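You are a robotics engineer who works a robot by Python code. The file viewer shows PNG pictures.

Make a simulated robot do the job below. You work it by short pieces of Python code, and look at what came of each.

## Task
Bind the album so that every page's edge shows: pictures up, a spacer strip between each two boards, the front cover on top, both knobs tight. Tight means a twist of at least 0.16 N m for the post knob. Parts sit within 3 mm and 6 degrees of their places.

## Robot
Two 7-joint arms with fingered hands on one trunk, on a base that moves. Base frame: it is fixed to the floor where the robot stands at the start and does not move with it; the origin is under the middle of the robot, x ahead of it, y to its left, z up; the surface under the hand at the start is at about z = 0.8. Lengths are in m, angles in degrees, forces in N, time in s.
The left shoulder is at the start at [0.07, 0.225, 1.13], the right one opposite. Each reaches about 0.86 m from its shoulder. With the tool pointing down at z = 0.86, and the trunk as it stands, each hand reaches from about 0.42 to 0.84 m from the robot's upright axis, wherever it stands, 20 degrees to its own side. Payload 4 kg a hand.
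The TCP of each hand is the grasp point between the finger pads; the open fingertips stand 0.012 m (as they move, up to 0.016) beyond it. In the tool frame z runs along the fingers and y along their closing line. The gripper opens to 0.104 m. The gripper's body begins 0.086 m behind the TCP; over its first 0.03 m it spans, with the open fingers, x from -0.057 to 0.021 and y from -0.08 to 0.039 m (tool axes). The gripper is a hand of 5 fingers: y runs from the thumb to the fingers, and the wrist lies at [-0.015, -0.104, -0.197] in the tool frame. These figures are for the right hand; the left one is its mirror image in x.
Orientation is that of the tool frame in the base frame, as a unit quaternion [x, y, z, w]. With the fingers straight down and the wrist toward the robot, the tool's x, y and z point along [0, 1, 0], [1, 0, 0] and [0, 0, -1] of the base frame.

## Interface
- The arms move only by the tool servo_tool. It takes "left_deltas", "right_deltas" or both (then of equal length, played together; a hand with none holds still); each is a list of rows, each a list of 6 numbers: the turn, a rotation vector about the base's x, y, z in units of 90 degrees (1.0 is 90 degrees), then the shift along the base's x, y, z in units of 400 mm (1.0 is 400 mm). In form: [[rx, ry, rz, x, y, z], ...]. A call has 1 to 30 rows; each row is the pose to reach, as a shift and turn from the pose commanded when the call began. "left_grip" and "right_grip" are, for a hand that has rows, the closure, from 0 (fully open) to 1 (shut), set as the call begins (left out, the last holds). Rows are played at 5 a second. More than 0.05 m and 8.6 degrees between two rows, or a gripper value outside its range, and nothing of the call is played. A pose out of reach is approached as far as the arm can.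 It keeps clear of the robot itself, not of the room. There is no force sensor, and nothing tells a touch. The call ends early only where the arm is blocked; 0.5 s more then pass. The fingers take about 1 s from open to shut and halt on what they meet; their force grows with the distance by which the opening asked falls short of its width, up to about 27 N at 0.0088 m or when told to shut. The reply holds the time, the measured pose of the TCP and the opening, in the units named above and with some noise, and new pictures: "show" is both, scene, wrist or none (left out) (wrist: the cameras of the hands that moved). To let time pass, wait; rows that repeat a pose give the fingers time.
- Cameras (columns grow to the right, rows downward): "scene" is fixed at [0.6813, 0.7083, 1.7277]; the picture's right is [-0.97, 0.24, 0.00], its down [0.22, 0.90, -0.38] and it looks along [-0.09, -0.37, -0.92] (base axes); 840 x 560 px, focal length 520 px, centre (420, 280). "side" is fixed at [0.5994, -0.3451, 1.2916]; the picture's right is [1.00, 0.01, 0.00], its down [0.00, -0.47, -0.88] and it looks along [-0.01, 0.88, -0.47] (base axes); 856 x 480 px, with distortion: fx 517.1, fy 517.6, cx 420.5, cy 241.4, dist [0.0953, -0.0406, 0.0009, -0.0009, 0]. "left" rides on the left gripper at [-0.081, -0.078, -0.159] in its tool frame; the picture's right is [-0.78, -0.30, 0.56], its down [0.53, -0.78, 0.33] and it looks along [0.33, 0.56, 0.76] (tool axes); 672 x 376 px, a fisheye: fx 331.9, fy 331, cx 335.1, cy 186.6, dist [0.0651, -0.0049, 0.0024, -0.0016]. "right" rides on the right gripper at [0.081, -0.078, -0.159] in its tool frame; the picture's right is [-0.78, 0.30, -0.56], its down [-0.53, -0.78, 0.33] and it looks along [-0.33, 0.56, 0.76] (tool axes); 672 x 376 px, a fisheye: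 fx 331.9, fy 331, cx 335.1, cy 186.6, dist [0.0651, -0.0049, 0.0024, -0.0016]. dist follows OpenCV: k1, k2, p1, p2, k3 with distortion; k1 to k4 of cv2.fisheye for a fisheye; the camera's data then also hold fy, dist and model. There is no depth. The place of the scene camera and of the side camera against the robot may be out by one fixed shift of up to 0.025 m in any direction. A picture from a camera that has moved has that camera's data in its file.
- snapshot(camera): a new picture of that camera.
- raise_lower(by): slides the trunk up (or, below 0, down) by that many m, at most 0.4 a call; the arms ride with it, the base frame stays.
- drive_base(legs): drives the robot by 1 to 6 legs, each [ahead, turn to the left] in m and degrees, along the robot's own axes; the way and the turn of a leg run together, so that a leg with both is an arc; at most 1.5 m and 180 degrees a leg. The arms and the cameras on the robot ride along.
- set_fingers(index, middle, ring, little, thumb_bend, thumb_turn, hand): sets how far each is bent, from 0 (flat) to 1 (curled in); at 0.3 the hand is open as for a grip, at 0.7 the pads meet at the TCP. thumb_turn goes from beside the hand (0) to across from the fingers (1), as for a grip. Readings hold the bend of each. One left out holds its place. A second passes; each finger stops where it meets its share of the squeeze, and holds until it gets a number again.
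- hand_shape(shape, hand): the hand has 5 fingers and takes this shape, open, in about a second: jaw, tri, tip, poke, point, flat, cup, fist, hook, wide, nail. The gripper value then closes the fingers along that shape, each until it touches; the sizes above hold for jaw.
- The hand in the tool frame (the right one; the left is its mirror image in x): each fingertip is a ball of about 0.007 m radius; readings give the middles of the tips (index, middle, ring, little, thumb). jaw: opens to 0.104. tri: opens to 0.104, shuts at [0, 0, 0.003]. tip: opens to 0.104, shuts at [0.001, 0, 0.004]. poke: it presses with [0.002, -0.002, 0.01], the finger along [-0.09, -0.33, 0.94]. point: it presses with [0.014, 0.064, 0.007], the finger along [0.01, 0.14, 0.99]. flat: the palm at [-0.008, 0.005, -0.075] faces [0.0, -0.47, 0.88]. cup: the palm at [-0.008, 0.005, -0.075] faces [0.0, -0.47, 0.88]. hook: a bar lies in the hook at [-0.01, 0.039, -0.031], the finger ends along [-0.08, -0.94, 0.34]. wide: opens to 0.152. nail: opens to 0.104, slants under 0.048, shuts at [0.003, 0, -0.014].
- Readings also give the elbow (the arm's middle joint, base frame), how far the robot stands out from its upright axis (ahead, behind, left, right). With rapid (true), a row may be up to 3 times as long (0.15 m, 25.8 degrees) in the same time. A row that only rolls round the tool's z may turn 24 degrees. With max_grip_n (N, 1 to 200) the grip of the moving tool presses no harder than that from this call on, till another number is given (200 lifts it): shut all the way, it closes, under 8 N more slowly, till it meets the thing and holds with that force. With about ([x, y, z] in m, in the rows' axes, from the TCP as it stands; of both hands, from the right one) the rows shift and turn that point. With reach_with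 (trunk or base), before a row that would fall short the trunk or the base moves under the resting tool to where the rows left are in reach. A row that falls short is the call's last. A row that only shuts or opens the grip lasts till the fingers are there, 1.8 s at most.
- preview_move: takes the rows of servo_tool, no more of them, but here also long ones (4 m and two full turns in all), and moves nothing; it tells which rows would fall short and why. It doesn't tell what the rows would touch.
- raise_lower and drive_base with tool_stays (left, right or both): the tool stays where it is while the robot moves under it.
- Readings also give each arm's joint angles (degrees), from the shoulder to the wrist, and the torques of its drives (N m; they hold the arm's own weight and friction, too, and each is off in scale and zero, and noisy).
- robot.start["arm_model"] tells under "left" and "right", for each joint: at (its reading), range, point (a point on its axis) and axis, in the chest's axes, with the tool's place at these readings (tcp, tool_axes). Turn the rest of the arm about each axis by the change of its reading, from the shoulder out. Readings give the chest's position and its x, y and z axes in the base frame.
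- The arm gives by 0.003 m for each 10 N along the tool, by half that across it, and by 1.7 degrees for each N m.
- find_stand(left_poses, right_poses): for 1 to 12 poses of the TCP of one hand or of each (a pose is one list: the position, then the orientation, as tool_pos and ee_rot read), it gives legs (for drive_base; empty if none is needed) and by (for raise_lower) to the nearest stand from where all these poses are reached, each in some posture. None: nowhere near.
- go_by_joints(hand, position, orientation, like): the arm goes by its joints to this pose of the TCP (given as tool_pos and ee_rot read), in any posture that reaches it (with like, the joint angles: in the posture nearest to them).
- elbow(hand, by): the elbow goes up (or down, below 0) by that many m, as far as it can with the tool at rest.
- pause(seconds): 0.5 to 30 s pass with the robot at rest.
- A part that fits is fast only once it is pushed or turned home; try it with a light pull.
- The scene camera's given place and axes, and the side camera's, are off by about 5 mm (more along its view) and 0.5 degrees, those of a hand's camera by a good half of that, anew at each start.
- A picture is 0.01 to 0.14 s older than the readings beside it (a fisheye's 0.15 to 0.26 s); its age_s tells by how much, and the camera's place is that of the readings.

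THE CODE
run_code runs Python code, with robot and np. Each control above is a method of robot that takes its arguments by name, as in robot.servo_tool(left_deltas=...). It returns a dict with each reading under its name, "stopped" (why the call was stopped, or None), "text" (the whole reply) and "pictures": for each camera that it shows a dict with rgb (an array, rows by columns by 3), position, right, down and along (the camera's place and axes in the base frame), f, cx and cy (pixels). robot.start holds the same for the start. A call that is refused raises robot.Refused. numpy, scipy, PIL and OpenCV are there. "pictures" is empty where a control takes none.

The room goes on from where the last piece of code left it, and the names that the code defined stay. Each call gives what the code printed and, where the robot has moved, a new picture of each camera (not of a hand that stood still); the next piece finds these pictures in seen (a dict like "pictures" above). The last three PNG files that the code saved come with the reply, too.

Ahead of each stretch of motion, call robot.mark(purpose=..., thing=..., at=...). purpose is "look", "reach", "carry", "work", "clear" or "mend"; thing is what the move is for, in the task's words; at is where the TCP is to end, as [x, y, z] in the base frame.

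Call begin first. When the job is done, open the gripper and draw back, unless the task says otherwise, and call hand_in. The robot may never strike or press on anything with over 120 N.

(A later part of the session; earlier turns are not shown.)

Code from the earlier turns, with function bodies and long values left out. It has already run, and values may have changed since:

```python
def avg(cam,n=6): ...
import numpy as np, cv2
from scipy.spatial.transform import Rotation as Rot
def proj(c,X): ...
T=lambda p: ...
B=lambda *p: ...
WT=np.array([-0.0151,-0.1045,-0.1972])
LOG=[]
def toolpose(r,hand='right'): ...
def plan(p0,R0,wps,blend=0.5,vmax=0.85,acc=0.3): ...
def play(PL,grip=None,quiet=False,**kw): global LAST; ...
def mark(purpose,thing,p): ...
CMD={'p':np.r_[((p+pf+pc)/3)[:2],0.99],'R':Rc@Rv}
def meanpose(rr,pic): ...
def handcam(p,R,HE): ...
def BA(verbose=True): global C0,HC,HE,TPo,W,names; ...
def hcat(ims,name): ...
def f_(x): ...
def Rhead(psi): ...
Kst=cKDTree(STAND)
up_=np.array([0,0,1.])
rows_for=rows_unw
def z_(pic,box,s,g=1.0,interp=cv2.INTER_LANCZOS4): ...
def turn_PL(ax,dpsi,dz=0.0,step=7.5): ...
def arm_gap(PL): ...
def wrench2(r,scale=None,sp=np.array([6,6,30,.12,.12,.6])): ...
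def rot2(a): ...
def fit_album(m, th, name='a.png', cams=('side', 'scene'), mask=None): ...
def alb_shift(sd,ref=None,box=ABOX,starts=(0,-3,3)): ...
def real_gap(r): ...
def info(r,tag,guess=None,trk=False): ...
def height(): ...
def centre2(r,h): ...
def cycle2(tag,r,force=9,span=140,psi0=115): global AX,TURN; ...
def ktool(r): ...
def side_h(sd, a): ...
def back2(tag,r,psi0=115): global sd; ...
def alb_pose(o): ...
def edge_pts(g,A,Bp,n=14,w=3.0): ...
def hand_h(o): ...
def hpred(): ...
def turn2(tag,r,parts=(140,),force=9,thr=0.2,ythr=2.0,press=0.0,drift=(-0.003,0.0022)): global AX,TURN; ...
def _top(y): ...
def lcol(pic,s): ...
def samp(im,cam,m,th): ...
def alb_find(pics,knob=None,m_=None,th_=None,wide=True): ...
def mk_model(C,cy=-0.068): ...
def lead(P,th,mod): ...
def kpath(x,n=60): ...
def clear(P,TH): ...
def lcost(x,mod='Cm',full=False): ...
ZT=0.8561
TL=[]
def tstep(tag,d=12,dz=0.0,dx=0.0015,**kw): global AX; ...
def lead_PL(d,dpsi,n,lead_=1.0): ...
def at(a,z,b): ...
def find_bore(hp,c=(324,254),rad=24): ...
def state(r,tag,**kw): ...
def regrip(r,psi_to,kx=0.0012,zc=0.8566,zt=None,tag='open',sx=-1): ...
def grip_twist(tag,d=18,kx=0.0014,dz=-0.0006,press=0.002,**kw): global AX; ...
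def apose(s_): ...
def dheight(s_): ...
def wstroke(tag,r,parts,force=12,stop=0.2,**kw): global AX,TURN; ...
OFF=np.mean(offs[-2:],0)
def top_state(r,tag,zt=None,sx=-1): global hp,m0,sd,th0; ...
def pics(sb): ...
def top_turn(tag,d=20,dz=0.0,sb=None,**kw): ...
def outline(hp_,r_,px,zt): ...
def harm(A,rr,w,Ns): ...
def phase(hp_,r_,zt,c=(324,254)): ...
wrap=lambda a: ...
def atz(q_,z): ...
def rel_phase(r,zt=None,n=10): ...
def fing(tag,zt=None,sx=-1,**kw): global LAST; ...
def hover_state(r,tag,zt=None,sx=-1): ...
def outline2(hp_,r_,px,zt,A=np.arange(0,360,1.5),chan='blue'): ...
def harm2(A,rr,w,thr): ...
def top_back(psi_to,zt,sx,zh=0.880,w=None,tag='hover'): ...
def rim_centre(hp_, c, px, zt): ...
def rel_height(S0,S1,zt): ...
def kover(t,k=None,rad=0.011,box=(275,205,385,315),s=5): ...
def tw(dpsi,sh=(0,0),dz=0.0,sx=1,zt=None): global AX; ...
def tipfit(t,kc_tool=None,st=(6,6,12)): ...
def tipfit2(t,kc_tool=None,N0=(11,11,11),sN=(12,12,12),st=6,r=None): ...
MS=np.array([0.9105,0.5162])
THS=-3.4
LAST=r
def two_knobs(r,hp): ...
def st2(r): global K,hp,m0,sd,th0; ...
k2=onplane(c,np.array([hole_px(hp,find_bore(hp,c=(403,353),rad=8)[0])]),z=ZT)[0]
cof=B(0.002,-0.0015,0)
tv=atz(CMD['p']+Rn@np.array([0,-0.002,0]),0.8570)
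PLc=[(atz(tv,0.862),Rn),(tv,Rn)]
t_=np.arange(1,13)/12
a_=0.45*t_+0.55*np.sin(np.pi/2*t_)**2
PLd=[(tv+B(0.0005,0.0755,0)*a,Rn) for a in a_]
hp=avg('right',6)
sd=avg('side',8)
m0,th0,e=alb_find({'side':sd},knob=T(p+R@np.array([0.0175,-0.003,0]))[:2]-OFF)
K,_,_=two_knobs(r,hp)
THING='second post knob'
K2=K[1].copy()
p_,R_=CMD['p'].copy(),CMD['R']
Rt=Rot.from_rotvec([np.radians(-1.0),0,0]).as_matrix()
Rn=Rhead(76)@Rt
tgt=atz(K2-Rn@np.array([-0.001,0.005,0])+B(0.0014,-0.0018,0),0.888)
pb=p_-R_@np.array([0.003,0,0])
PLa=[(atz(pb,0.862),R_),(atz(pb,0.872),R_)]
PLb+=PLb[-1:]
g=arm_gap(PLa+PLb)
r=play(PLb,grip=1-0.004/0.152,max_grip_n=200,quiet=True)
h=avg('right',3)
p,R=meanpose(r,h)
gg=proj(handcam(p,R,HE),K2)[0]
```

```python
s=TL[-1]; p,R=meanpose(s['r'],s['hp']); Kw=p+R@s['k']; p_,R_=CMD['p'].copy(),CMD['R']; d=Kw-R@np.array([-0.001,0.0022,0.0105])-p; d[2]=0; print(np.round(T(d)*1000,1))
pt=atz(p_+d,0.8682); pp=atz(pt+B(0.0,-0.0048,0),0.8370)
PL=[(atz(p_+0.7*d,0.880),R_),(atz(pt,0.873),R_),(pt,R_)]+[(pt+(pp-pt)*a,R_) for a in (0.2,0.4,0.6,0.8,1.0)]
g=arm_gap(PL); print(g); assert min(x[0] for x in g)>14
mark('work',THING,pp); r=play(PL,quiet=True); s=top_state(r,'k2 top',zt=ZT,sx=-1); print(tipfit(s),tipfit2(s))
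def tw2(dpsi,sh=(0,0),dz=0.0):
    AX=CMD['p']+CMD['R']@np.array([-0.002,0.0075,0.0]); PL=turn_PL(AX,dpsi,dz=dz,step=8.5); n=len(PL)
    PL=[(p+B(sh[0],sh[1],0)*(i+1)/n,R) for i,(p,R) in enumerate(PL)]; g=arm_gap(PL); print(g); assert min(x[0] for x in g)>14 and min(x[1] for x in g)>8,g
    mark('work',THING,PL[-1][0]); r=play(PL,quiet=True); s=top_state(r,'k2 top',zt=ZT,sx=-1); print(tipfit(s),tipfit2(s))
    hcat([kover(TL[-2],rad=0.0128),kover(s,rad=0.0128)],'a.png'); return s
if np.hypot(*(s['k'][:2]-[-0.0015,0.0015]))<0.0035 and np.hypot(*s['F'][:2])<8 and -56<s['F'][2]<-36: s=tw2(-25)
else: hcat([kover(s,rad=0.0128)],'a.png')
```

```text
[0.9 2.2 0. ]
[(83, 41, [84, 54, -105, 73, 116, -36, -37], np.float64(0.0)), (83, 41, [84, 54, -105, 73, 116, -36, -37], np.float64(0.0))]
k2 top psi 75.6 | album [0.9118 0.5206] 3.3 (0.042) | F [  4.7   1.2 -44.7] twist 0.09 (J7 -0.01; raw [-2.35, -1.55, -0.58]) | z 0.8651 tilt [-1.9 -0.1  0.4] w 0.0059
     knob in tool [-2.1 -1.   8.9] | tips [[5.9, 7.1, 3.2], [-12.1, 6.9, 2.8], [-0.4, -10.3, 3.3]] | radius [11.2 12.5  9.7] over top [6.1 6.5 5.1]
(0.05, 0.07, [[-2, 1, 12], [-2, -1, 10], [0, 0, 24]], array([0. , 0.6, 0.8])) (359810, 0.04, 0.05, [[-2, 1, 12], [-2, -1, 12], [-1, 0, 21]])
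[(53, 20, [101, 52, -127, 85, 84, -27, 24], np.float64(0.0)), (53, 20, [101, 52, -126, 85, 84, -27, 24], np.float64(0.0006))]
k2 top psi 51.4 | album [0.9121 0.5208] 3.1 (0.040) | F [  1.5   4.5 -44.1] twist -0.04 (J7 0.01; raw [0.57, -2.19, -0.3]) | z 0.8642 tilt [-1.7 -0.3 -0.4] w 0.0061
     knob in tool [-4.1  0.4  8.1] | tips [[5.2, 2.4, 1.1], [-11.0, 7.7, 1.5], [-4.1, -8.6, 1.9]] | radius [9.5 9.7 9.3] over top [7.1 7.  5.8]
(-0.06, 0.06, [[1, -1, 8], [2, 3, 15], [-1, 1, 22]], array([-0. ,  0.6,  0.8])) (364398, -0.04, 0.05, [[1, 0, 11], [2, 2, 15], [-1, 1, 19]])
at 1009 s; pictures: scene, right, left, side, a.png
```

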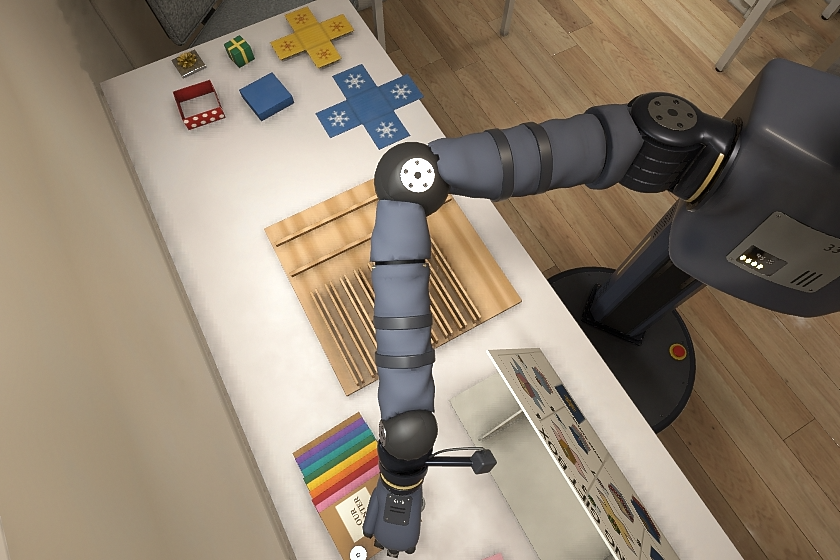

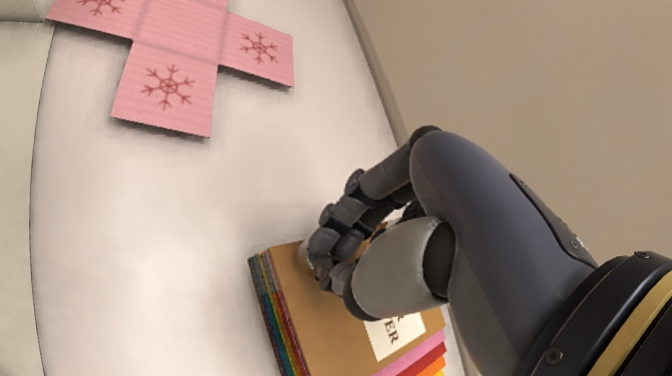

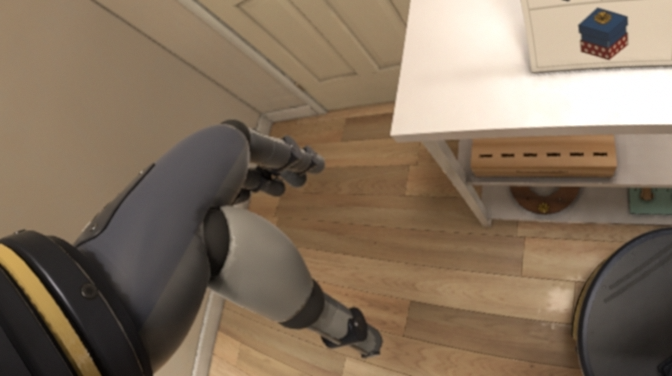

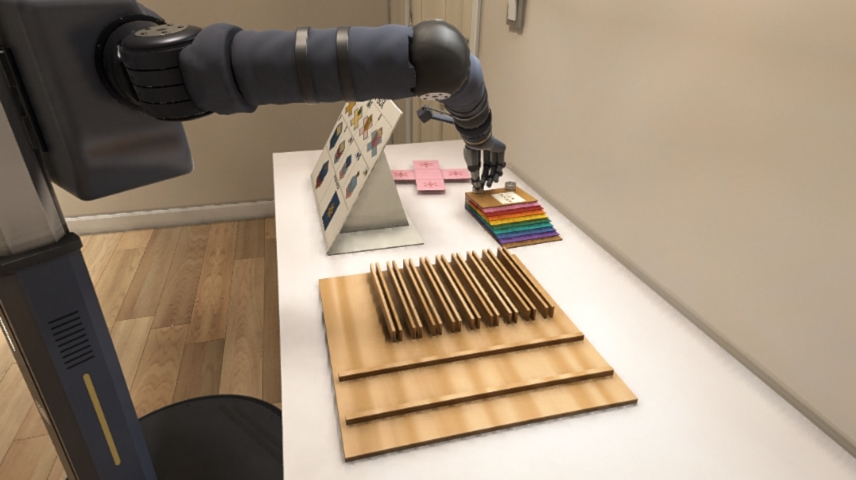

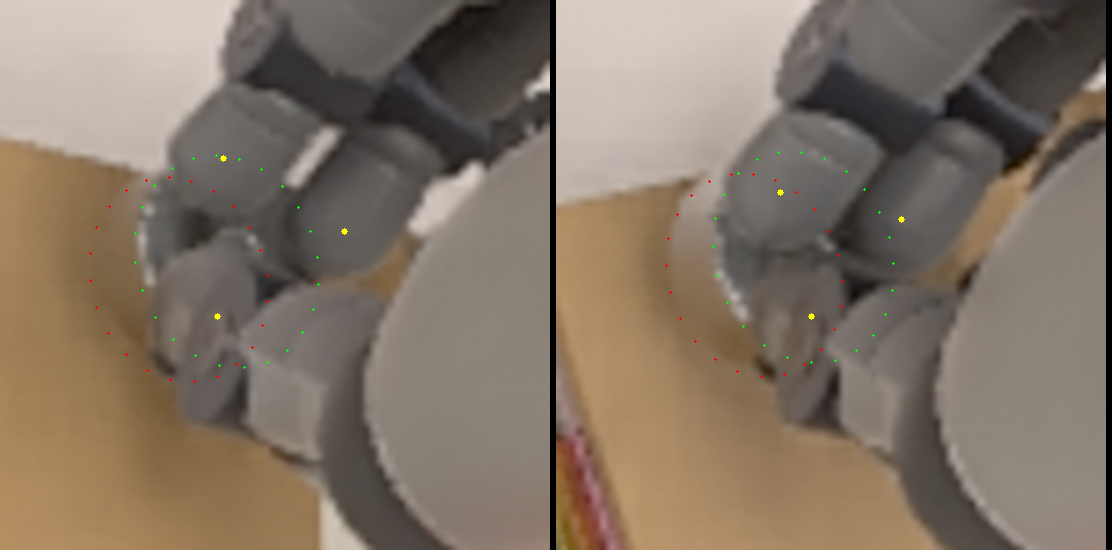

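```python
s=tw2(-25,sh=(-0.0003,-0.002))
```

```text
[(21, 24, [98, 51, -121, 91, 56, -44, 70], np.float64(0.0)), (21, 24, [98, 51, -121, 91, 56, -45, 70], np.float64(0.0003))]
k2 top psi 26.4 | album [0.9123 0.5208] 3.1 (0.038) | F [ -1.1   2.3 -40.8] twist 0.22 (J7 0.19; raw [2.48, -0.93, -0.15]) | z 0.8626 tilt [-1.9 -0.2 -0.4] w 0.0074
     knob in tool [-3.8  2.2  6.6] | tips [[4.7, 0.2, 0.1], [-11.2, 7.3, 0.7], [-8.7, -5.7, -0.2]] | radius [8.8 8.8 9.6] over top [6.4 6.2 6.4]
(0.1, 0.06, [[1, 3, 13], [-2, -3, 9], [3, -2, 19]], array([-0. ,  0.6,  0.8])) (326256, 0.09, 0.05, [[1, 3, 13], [-2, -3, 11], [3, -2, 16]])
at 1010 s; pictures: scene, right, side, a.png
```

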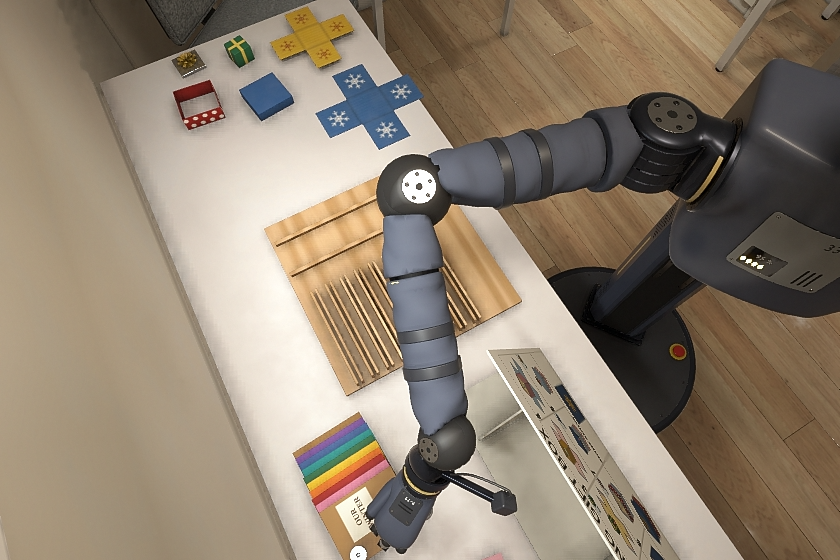

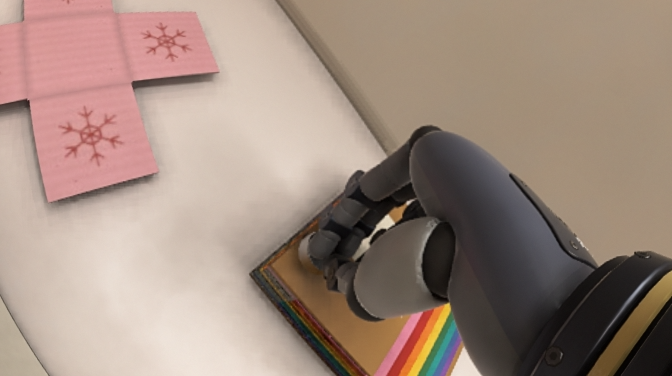

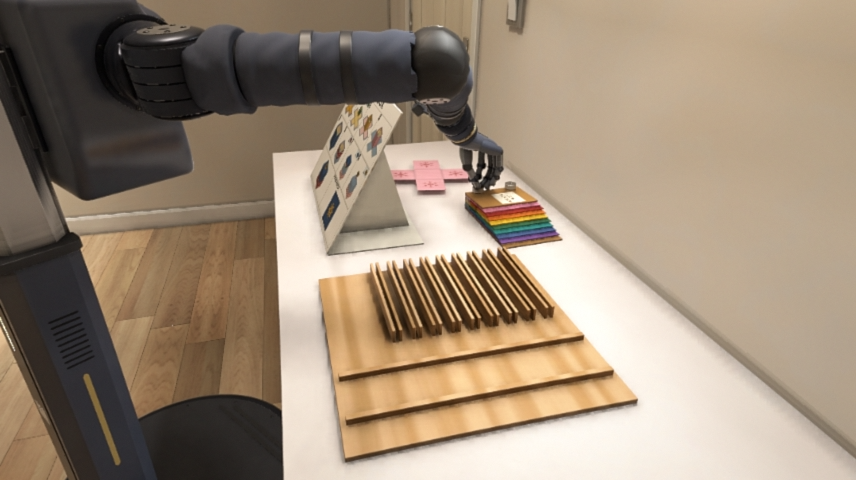

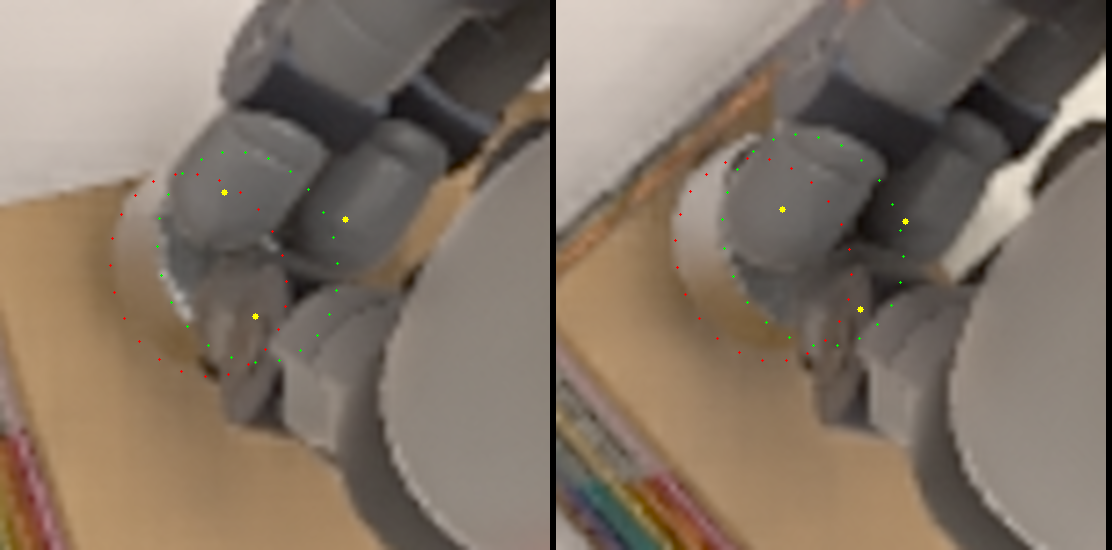

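```python
AX=CMD['p']+CMD['R']@np.array([-0.004,0.0075,0.0])
for dp in (-17,-25,-34,-42):
    PL=turn_PL(AX,dp,step=8.5); print(dp,arm_gap(PL),arm_gap([(p+0.024*up_,R) for p,R in PL]))
r=LAST; p,R=toolpose(r); el=T(np.array(r['right_elbow'])); wr=T(p+R@WT); print(np.round(el,3),np.round(wr,3),np.round(1000*(Kst.query(np.linspace(el,wr,14))[0]-np.linspace(.052,.042,14))))
print(r['right_joint angles'],[l for l in r['text'].split('\n') if 'allow' in l])
```

```text
-17 [(7, 30, [95, 48, -116, 90, 52, -59, 87], np.float64(0.0)), (7, 30, [95, 48, -116, 90, 52, -59, 87], np.float64(0.0))] [(16, 30, [98, 48, -116, 91, 54, -60, 85], np.float64(0.0)), (16, 30, [98, 48, -116, 91, 54, -60, 85], np.float64(0.0))]
-25 [(5, 30, [94, 45, -115, 89, 52, -64, 94], np.float64(0.0)), (5, 30, [94, 45, -115, 89, 52, -64, 94], np.float64(0.0))] [(14, 30, [97, 46, -115, 90, 55, -66, 92], np.float64(0.0)), (14, 30, [97, 46, -115, 90, 55, -66, 92], np.float64(0.0))]
-34 [(4, 30, [94, 42, -115, 86, 54, -70, 101], np.float64(0.0)), (4, 30, [94, 42, -115, 86, 54, -70, 101], np.float64(0.0))] [(14, 30, [97, 43, -115, 88, 56, -72, 99], np.float64(0.0)), (15, 30, [97, 43, -115, 88, 56, -72, 99], np.float64(0.0))]
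-42 [(4, 30, [93, 40, -114, 83, 56, -75, 106], np.float64(0.0)), (4, 30, [93, 40, -114, 83, 56, -75, 106], np.float64(0.0))] [(14, 30, [96, 40, -114, 85, 58, -77, 105], np.float64(0.0)), (14, 30, [96, 40, -114, 85, 58, -77, 105], np.float64(0.0))]
[0.674 0.187 1.172] [0.771 0.455 1.055] [175. 153. 131. 110.  90.  70.  52.  36.  25.  20.  24.  32.  41.  51.]
[95.5, 52.5, -117.3, 91.7, 52.0, -45.5, 70.7] ["right joints allow a turn about the tool's z of: [130.0, -20.0]"]
at 1010 s; pictures: none, as the robot has not moved
```

```python
def gap_now(r):
    p,R=toolpose(r); el=T(np.array(r['right_elbow'])); wr=T(p+R@WT); return round(1000*(Kst.query(np.linspace(el,wr,28))[0]-np.linspace(.052,.042,28)).min())
def tw3(dpsi,tilt=0.0,dz=0.0,sh=(0,0),gmin=9):
    AX=CMD['p']+CMD['R']@np.array([-0.004,0.0075,0.0]); PL=turn_PL(AX,dpsi,dz=dz,step=8.3); n=len(PL)
    PL=[(p+B(sh[0],sh[1],0)*(i+1)/n,R@Rot.from_rotvec([np.radians(tilt)*(i+1)/n,0,0]).as_matrix()) for i,(p,R) in enumerate(PL)]; g=arm_gap(PL); g2=arm_gap([(p+0.024*up_,R) for p,R in PL]); print(g[0],g2[0]); assert g[0][0]+g2[0][0]>2*gmin and min(x[1] for x in g)>8,g
    mark('work',THING,PL[-1][0]); r=play(PL,quiet=True); s=top_state(r,'k2 top',zt=ZT,sx=-1); print(tipfit(s),tipfit2(s),'gap',gap_now(r))
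    hcat([kover(TL[-2],rad=0.0128),kover(s,rad=0.0128)],'a.png'); return s
s=tw3(-16.5,tilt=2.0,dz=-0.004,sh=(-0.0005,-0.001),gmin=13)
```

```text
(11, 30, [95, 47, -116, 89, 55, -58, 84], np.float64(0.0)) (20, 30, [98, 48, -116, 90, 57, -59, 82], np.float64(0.0))
k2 top psi 9.8 | album [0.9123 0.5209] 3.1 (0.038) | F [ -2.7   3.8 -44.7] twist 0.27 (J7 0.22; raw [3.61, -0.02, -0.11]) | z 0.8608 tilt [-1.9  0.1 -0.3] w 0.0084
     knob in tool [-2.6  3.8  4.7] | tips [[4.8, -2.7, -1.5], [-9.6, 8.4, 0.4], [-9.8, -3.7, -1.1]] | radius [ 9.9  8.3 10.5] over top [6.1 4.4 5.7]
(0.14, 0.06, [[3, 4, 16], [-3, -3, 6], [3, -4, 23]], array([0. , 0.6, 0.8])) (282904, 0.13, 0.05, [[2, 4, 15], [-2, -2, 11], [3, -4, 19]]) gap 14
at 1011 s; pictures: scene, right, side, a.png
```

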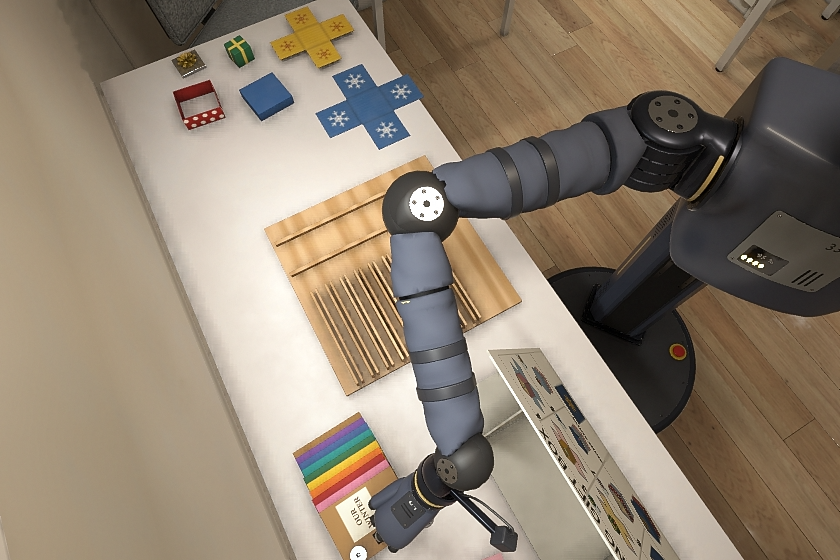

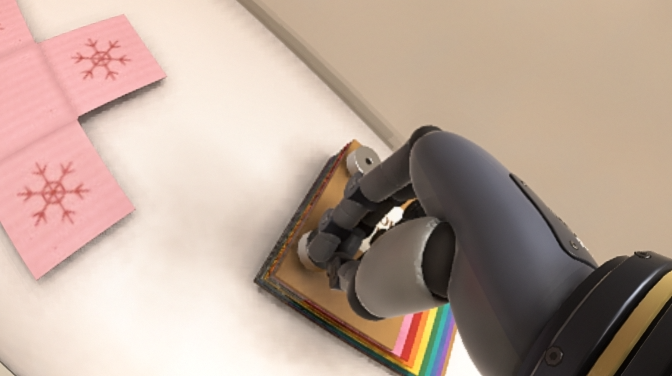

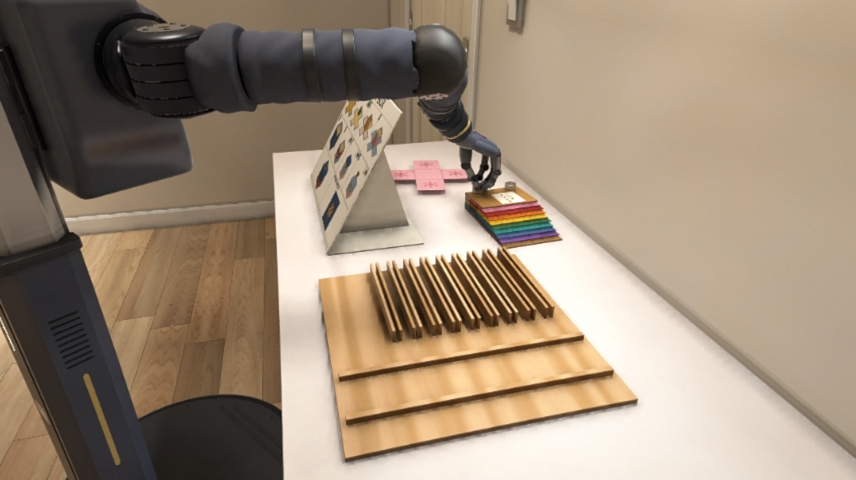

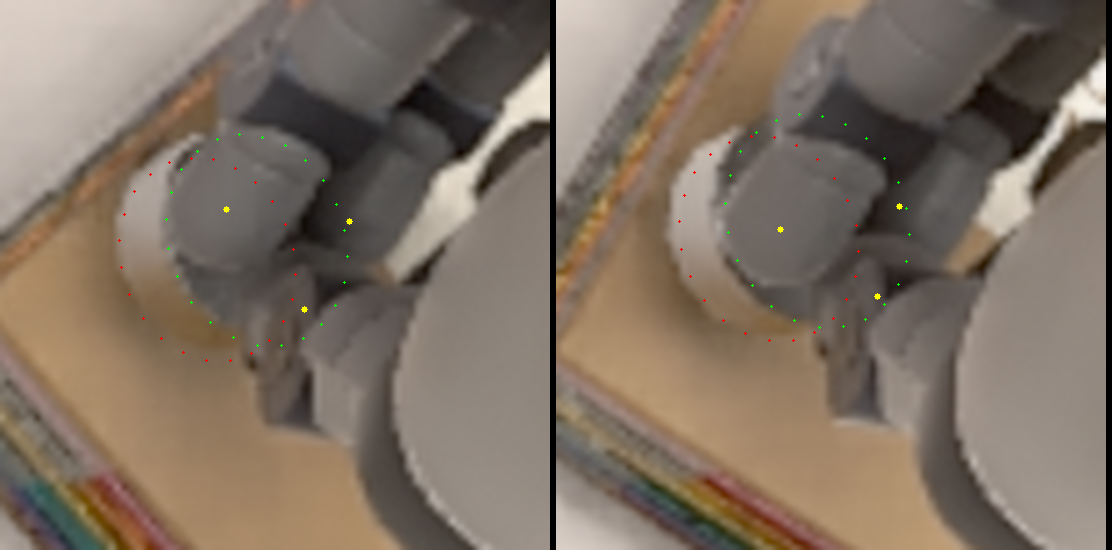

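```python
s=tw3(-24.5,tilt=1.0,dz=0.0,sh=(0.0005,-0.0015),gmin=12); print(LAST['right_joint angles'])
```

```text
(8, 32, [93, 41, -114, 82, 59, -73, 103], np.float64(0.0)) (18, 32, [96, 41, -113, 84, 60, -75, 101], np.float64(0.0))
k2 top psi -14.6 | album [0.9122 0.5211] 3.1 (0.038) | F [ -0.9   5.1 -44.5] twist 0.33 (J7 0.31; raw [3.69, 0.97, -0.02]) | z 0.8604 tilt [-1.2  0.5 -0.4] w 0.0083
     knob in tool [-0.6  2.4  4.3] | tips [[5.2, -3.6, -2.9], [-9.7, 6.7, -1.1], [-10.7, -2.9, -0.7]] | radius [ 8.3 10.1 11.4] over top [7.3 5.3 5. ]
(0.17, 0.06, [[3, 6, 11], [-4, -4, 7], [3, -4, 25]], array([-0. ,  0.6,  0.8])) (257343, 0.17, 0.05, [[3, 7, 12], [-4, -3, 12], [4, -5, 21]]) gap 16
[92.2, 41.1, -113.1, 83.1, 56.8, -73.1, 103.6]
at 1012 s; pictures: scene, right, side, a.png
```

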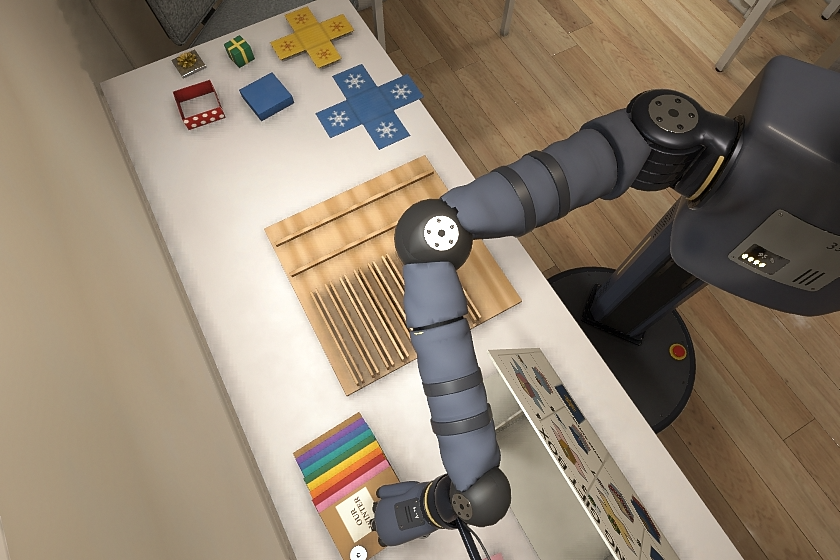

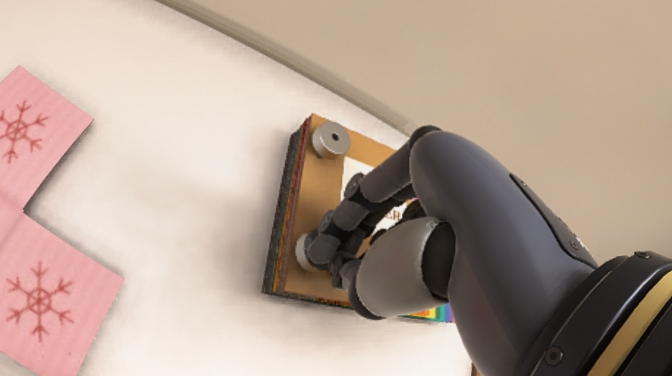

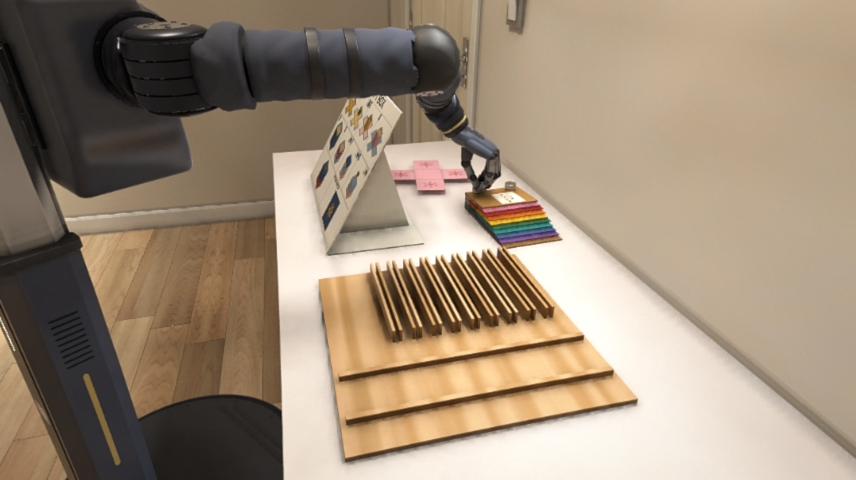

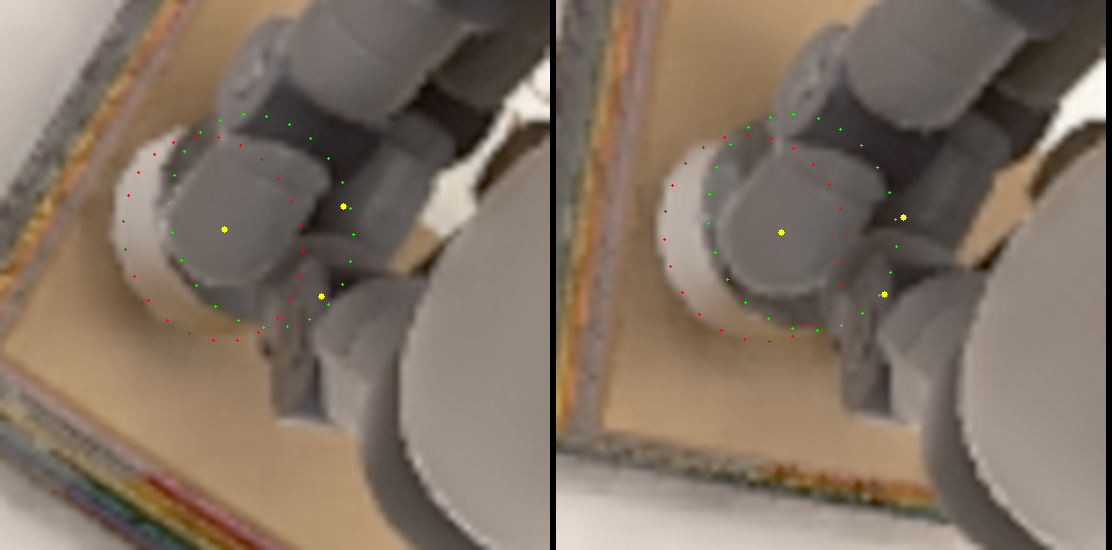

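```python
s=tw3(-14,tilt=0.5,dz=-0.003,sh=(-0.0045,0.003),gmin=9); print(LAST['right_joint angles'])
```

```text
(7, 34, [91, 36, -111, 77, 62, -81, 113], np.float64(0.0)) (19, 32, [93, 37, -111, 78, 63, -83, 111], np.float64(0.0))
k2 top psi -28.8 | album [0.912  0.5215] 3.0 (0.038) | F [ -7.5   9.4 -51.7] twist 0.43 (J7 0.50; raw [5.61, 2.11, -0.05]) | z 0.8603 tilt [-1.5  0.6 -0.2] w 0.0088
     knob in tool [-0.3  2.3  4.1] | tips [[5.1, -4.1, -1.6], [-10.3, 8.2, -1.9], [-11.7, -0.8, -2.3]] | radius [ 8.3 11.7 11.9] over top [5.9 5.8 6.4]
(0.26, 0.06, [[5, 6, 16], [-5, -7, -5], [2, -8, 41]], array([-0. ,  0.6,  0.8])) (43826, 0.23, 0.05, [[4, 5, 13], [-3, -4, 9], [2, -10, 30]]) gap 15
[90.5, 36.9, -110.8, 77.6, 59.9, -81.5, 113.0]
at 1013 s; pictures: scene, right, side, a.png
```

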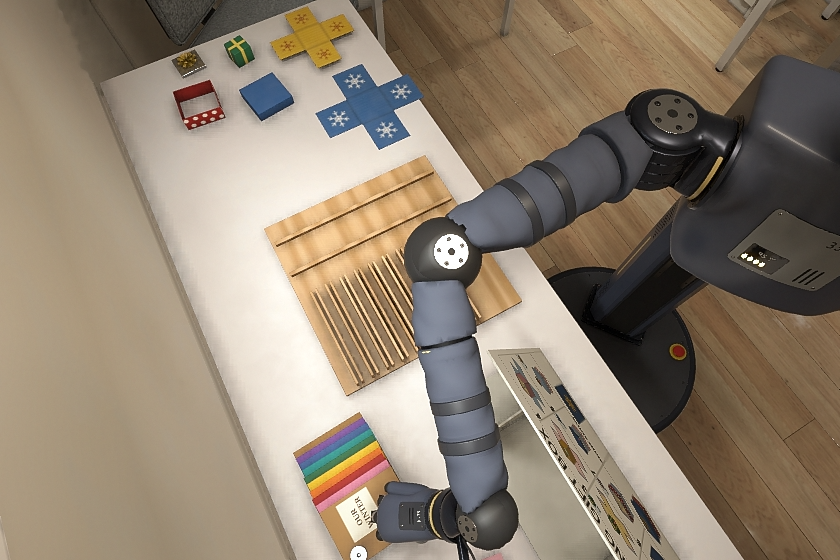

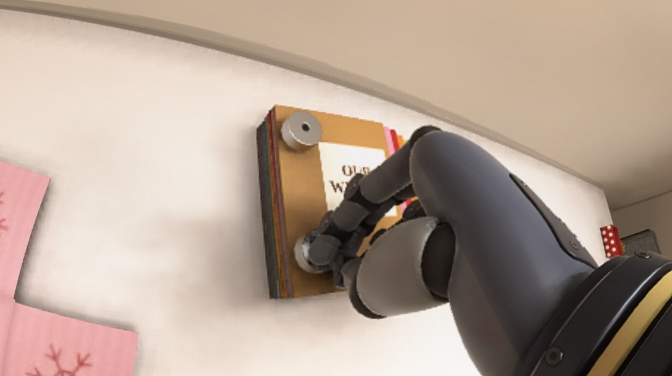

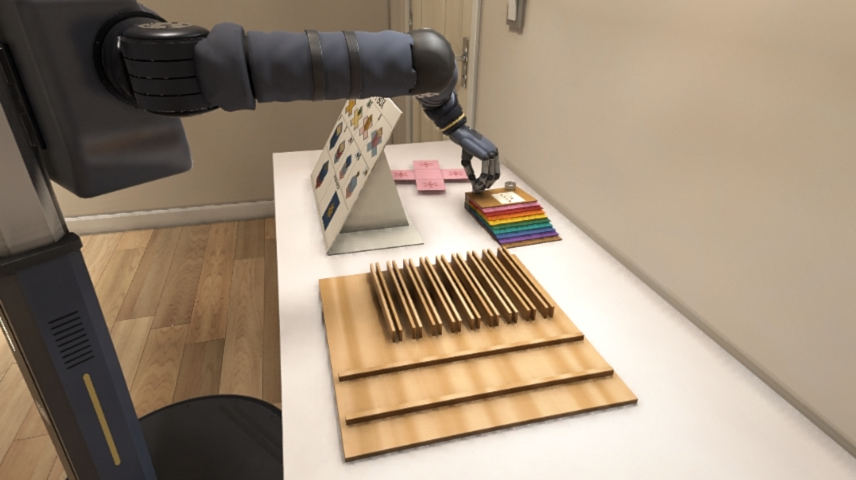

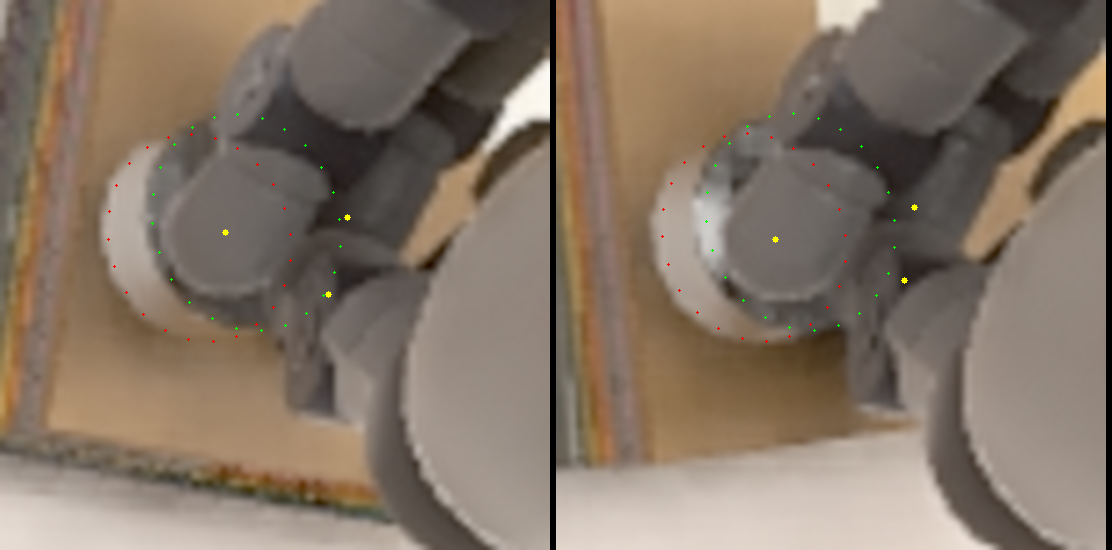

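```python
p_,R_=CMD['p'].copy(),CMD['R']; pa,Ra=meanpose(TL[-1]['r'],TL[-1]['hp']); pe=atz(pa+B(0.001,-0.002,0),0.8675); print(np.round(T(p_),4),np.round(T(pe),4))
PL1=[(atz(p_+(pe-p_)*b,p_[2]+(pe[2]-p_[2])*a),R_) for a,b in ((0.2,0.3),(0.4,0.55),(0.6,0.75),(0.8,0.9),(1,1))]+[(atz(pe,0.876),R_),(atz(pe,0.892),R_)]
pf=B(0.86,0.27,1.0); PL2=plan(PL1[-1][0],R_,[(atz(pe,0.95),Rhead(-20),0.6),(pf,Rhead(0),0.85)],blend=0.5)
g=arm_gap(PL1[4:]+PL2); print(len(PL2),g,arm_gap(PL2)); assert min(x[0] for x in g)>12 and min(x[1] for x in g)>10
print(robot.preview_move(right_deltas=[[float(x) for x in row] for row in rows_for(CMD['p'],CMD['R'],PL1+PL2)])['text'])
```

```text
[0.8652 0.5186 0.83  ] [0.8696 0.5165 0.8675]
11 [(27, 28, [116, 87, -107, 106, 64, -77, 55], np.float64(0.0)), (27, 28, [116, 87, -107, 106, 64, -77, 55], np.float64(0.0))] [(43, 28, [116, 87, -107, 106, 64, -77, 55], np.float64(0.0)), (43, 28, [116, 87, -107, 106, 64, -77, 55], np.float64(0.0))]
every row is in reach
right fingertips at the last pose, as now bent (base frame): [[0.75, 0.494, 1.001], [0.766, 0.483, 1.001], [0.767, 0.465, 0.999], [0.772, 0.451, 1.011], [0.757, 0.478, 1.001]]
at 1013 s; pictures: scene, side
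```

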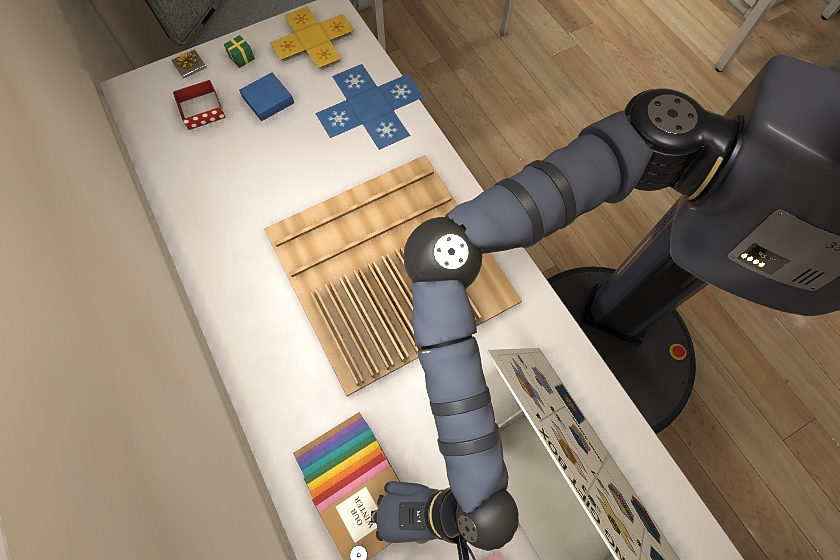

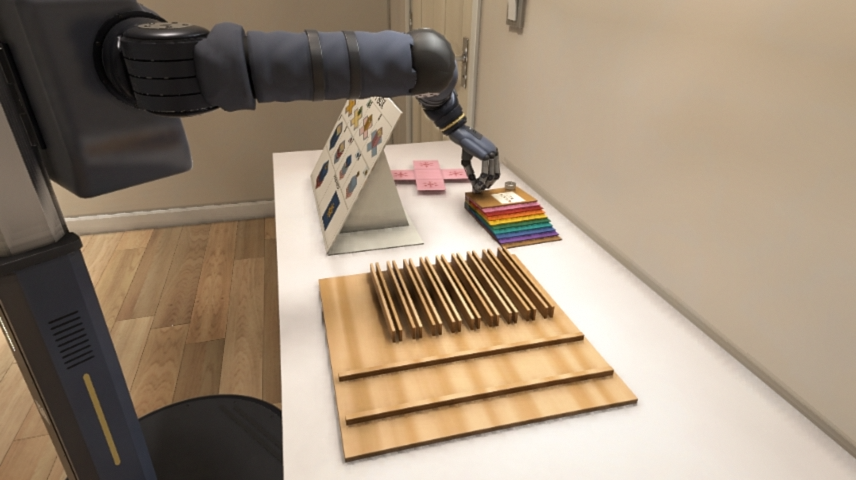

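```python
mark('clear',THING,pf); r=play(PL1,quiet=True); hp_last=avg('right',10); r_last=r
r=play(PL2,grip=0.0,quiet=True); print(r['right_grip_width'],np.round(T(toolpose(r)[0]),4),np.round(wrench2(r)[0],1))
sd=avg('side',10); sc=avg('scene',10)
m0,th0,e=alb_find({'side':sd},knob=m0-rot2(th0)@[0.04,0]); print('album',np.round(m0,4),round(th0,1),round(e,3),'off by',np.round((m0-MS)*1000),round(th0-THS,1))
fit_album(m0,th0); hcat([z_(sd,(450,170,575,255),7,1.1),z_(sc,(280,400,440,560),4,1.0)],'b.png'); hcat([z_(hp_last,(200,70,470,340),4,1.3)],'c.png')
```

```text
0.1518 [0.8579 0.2719 0.9998] [ 0.3  0.1 -0.4]
album [0.9116 0.5218] 2.8 0.029 off by [1. 6.] 6.2
at 1017 s; pictures: scene, right, left, side, a.png, b.png, c.png
```

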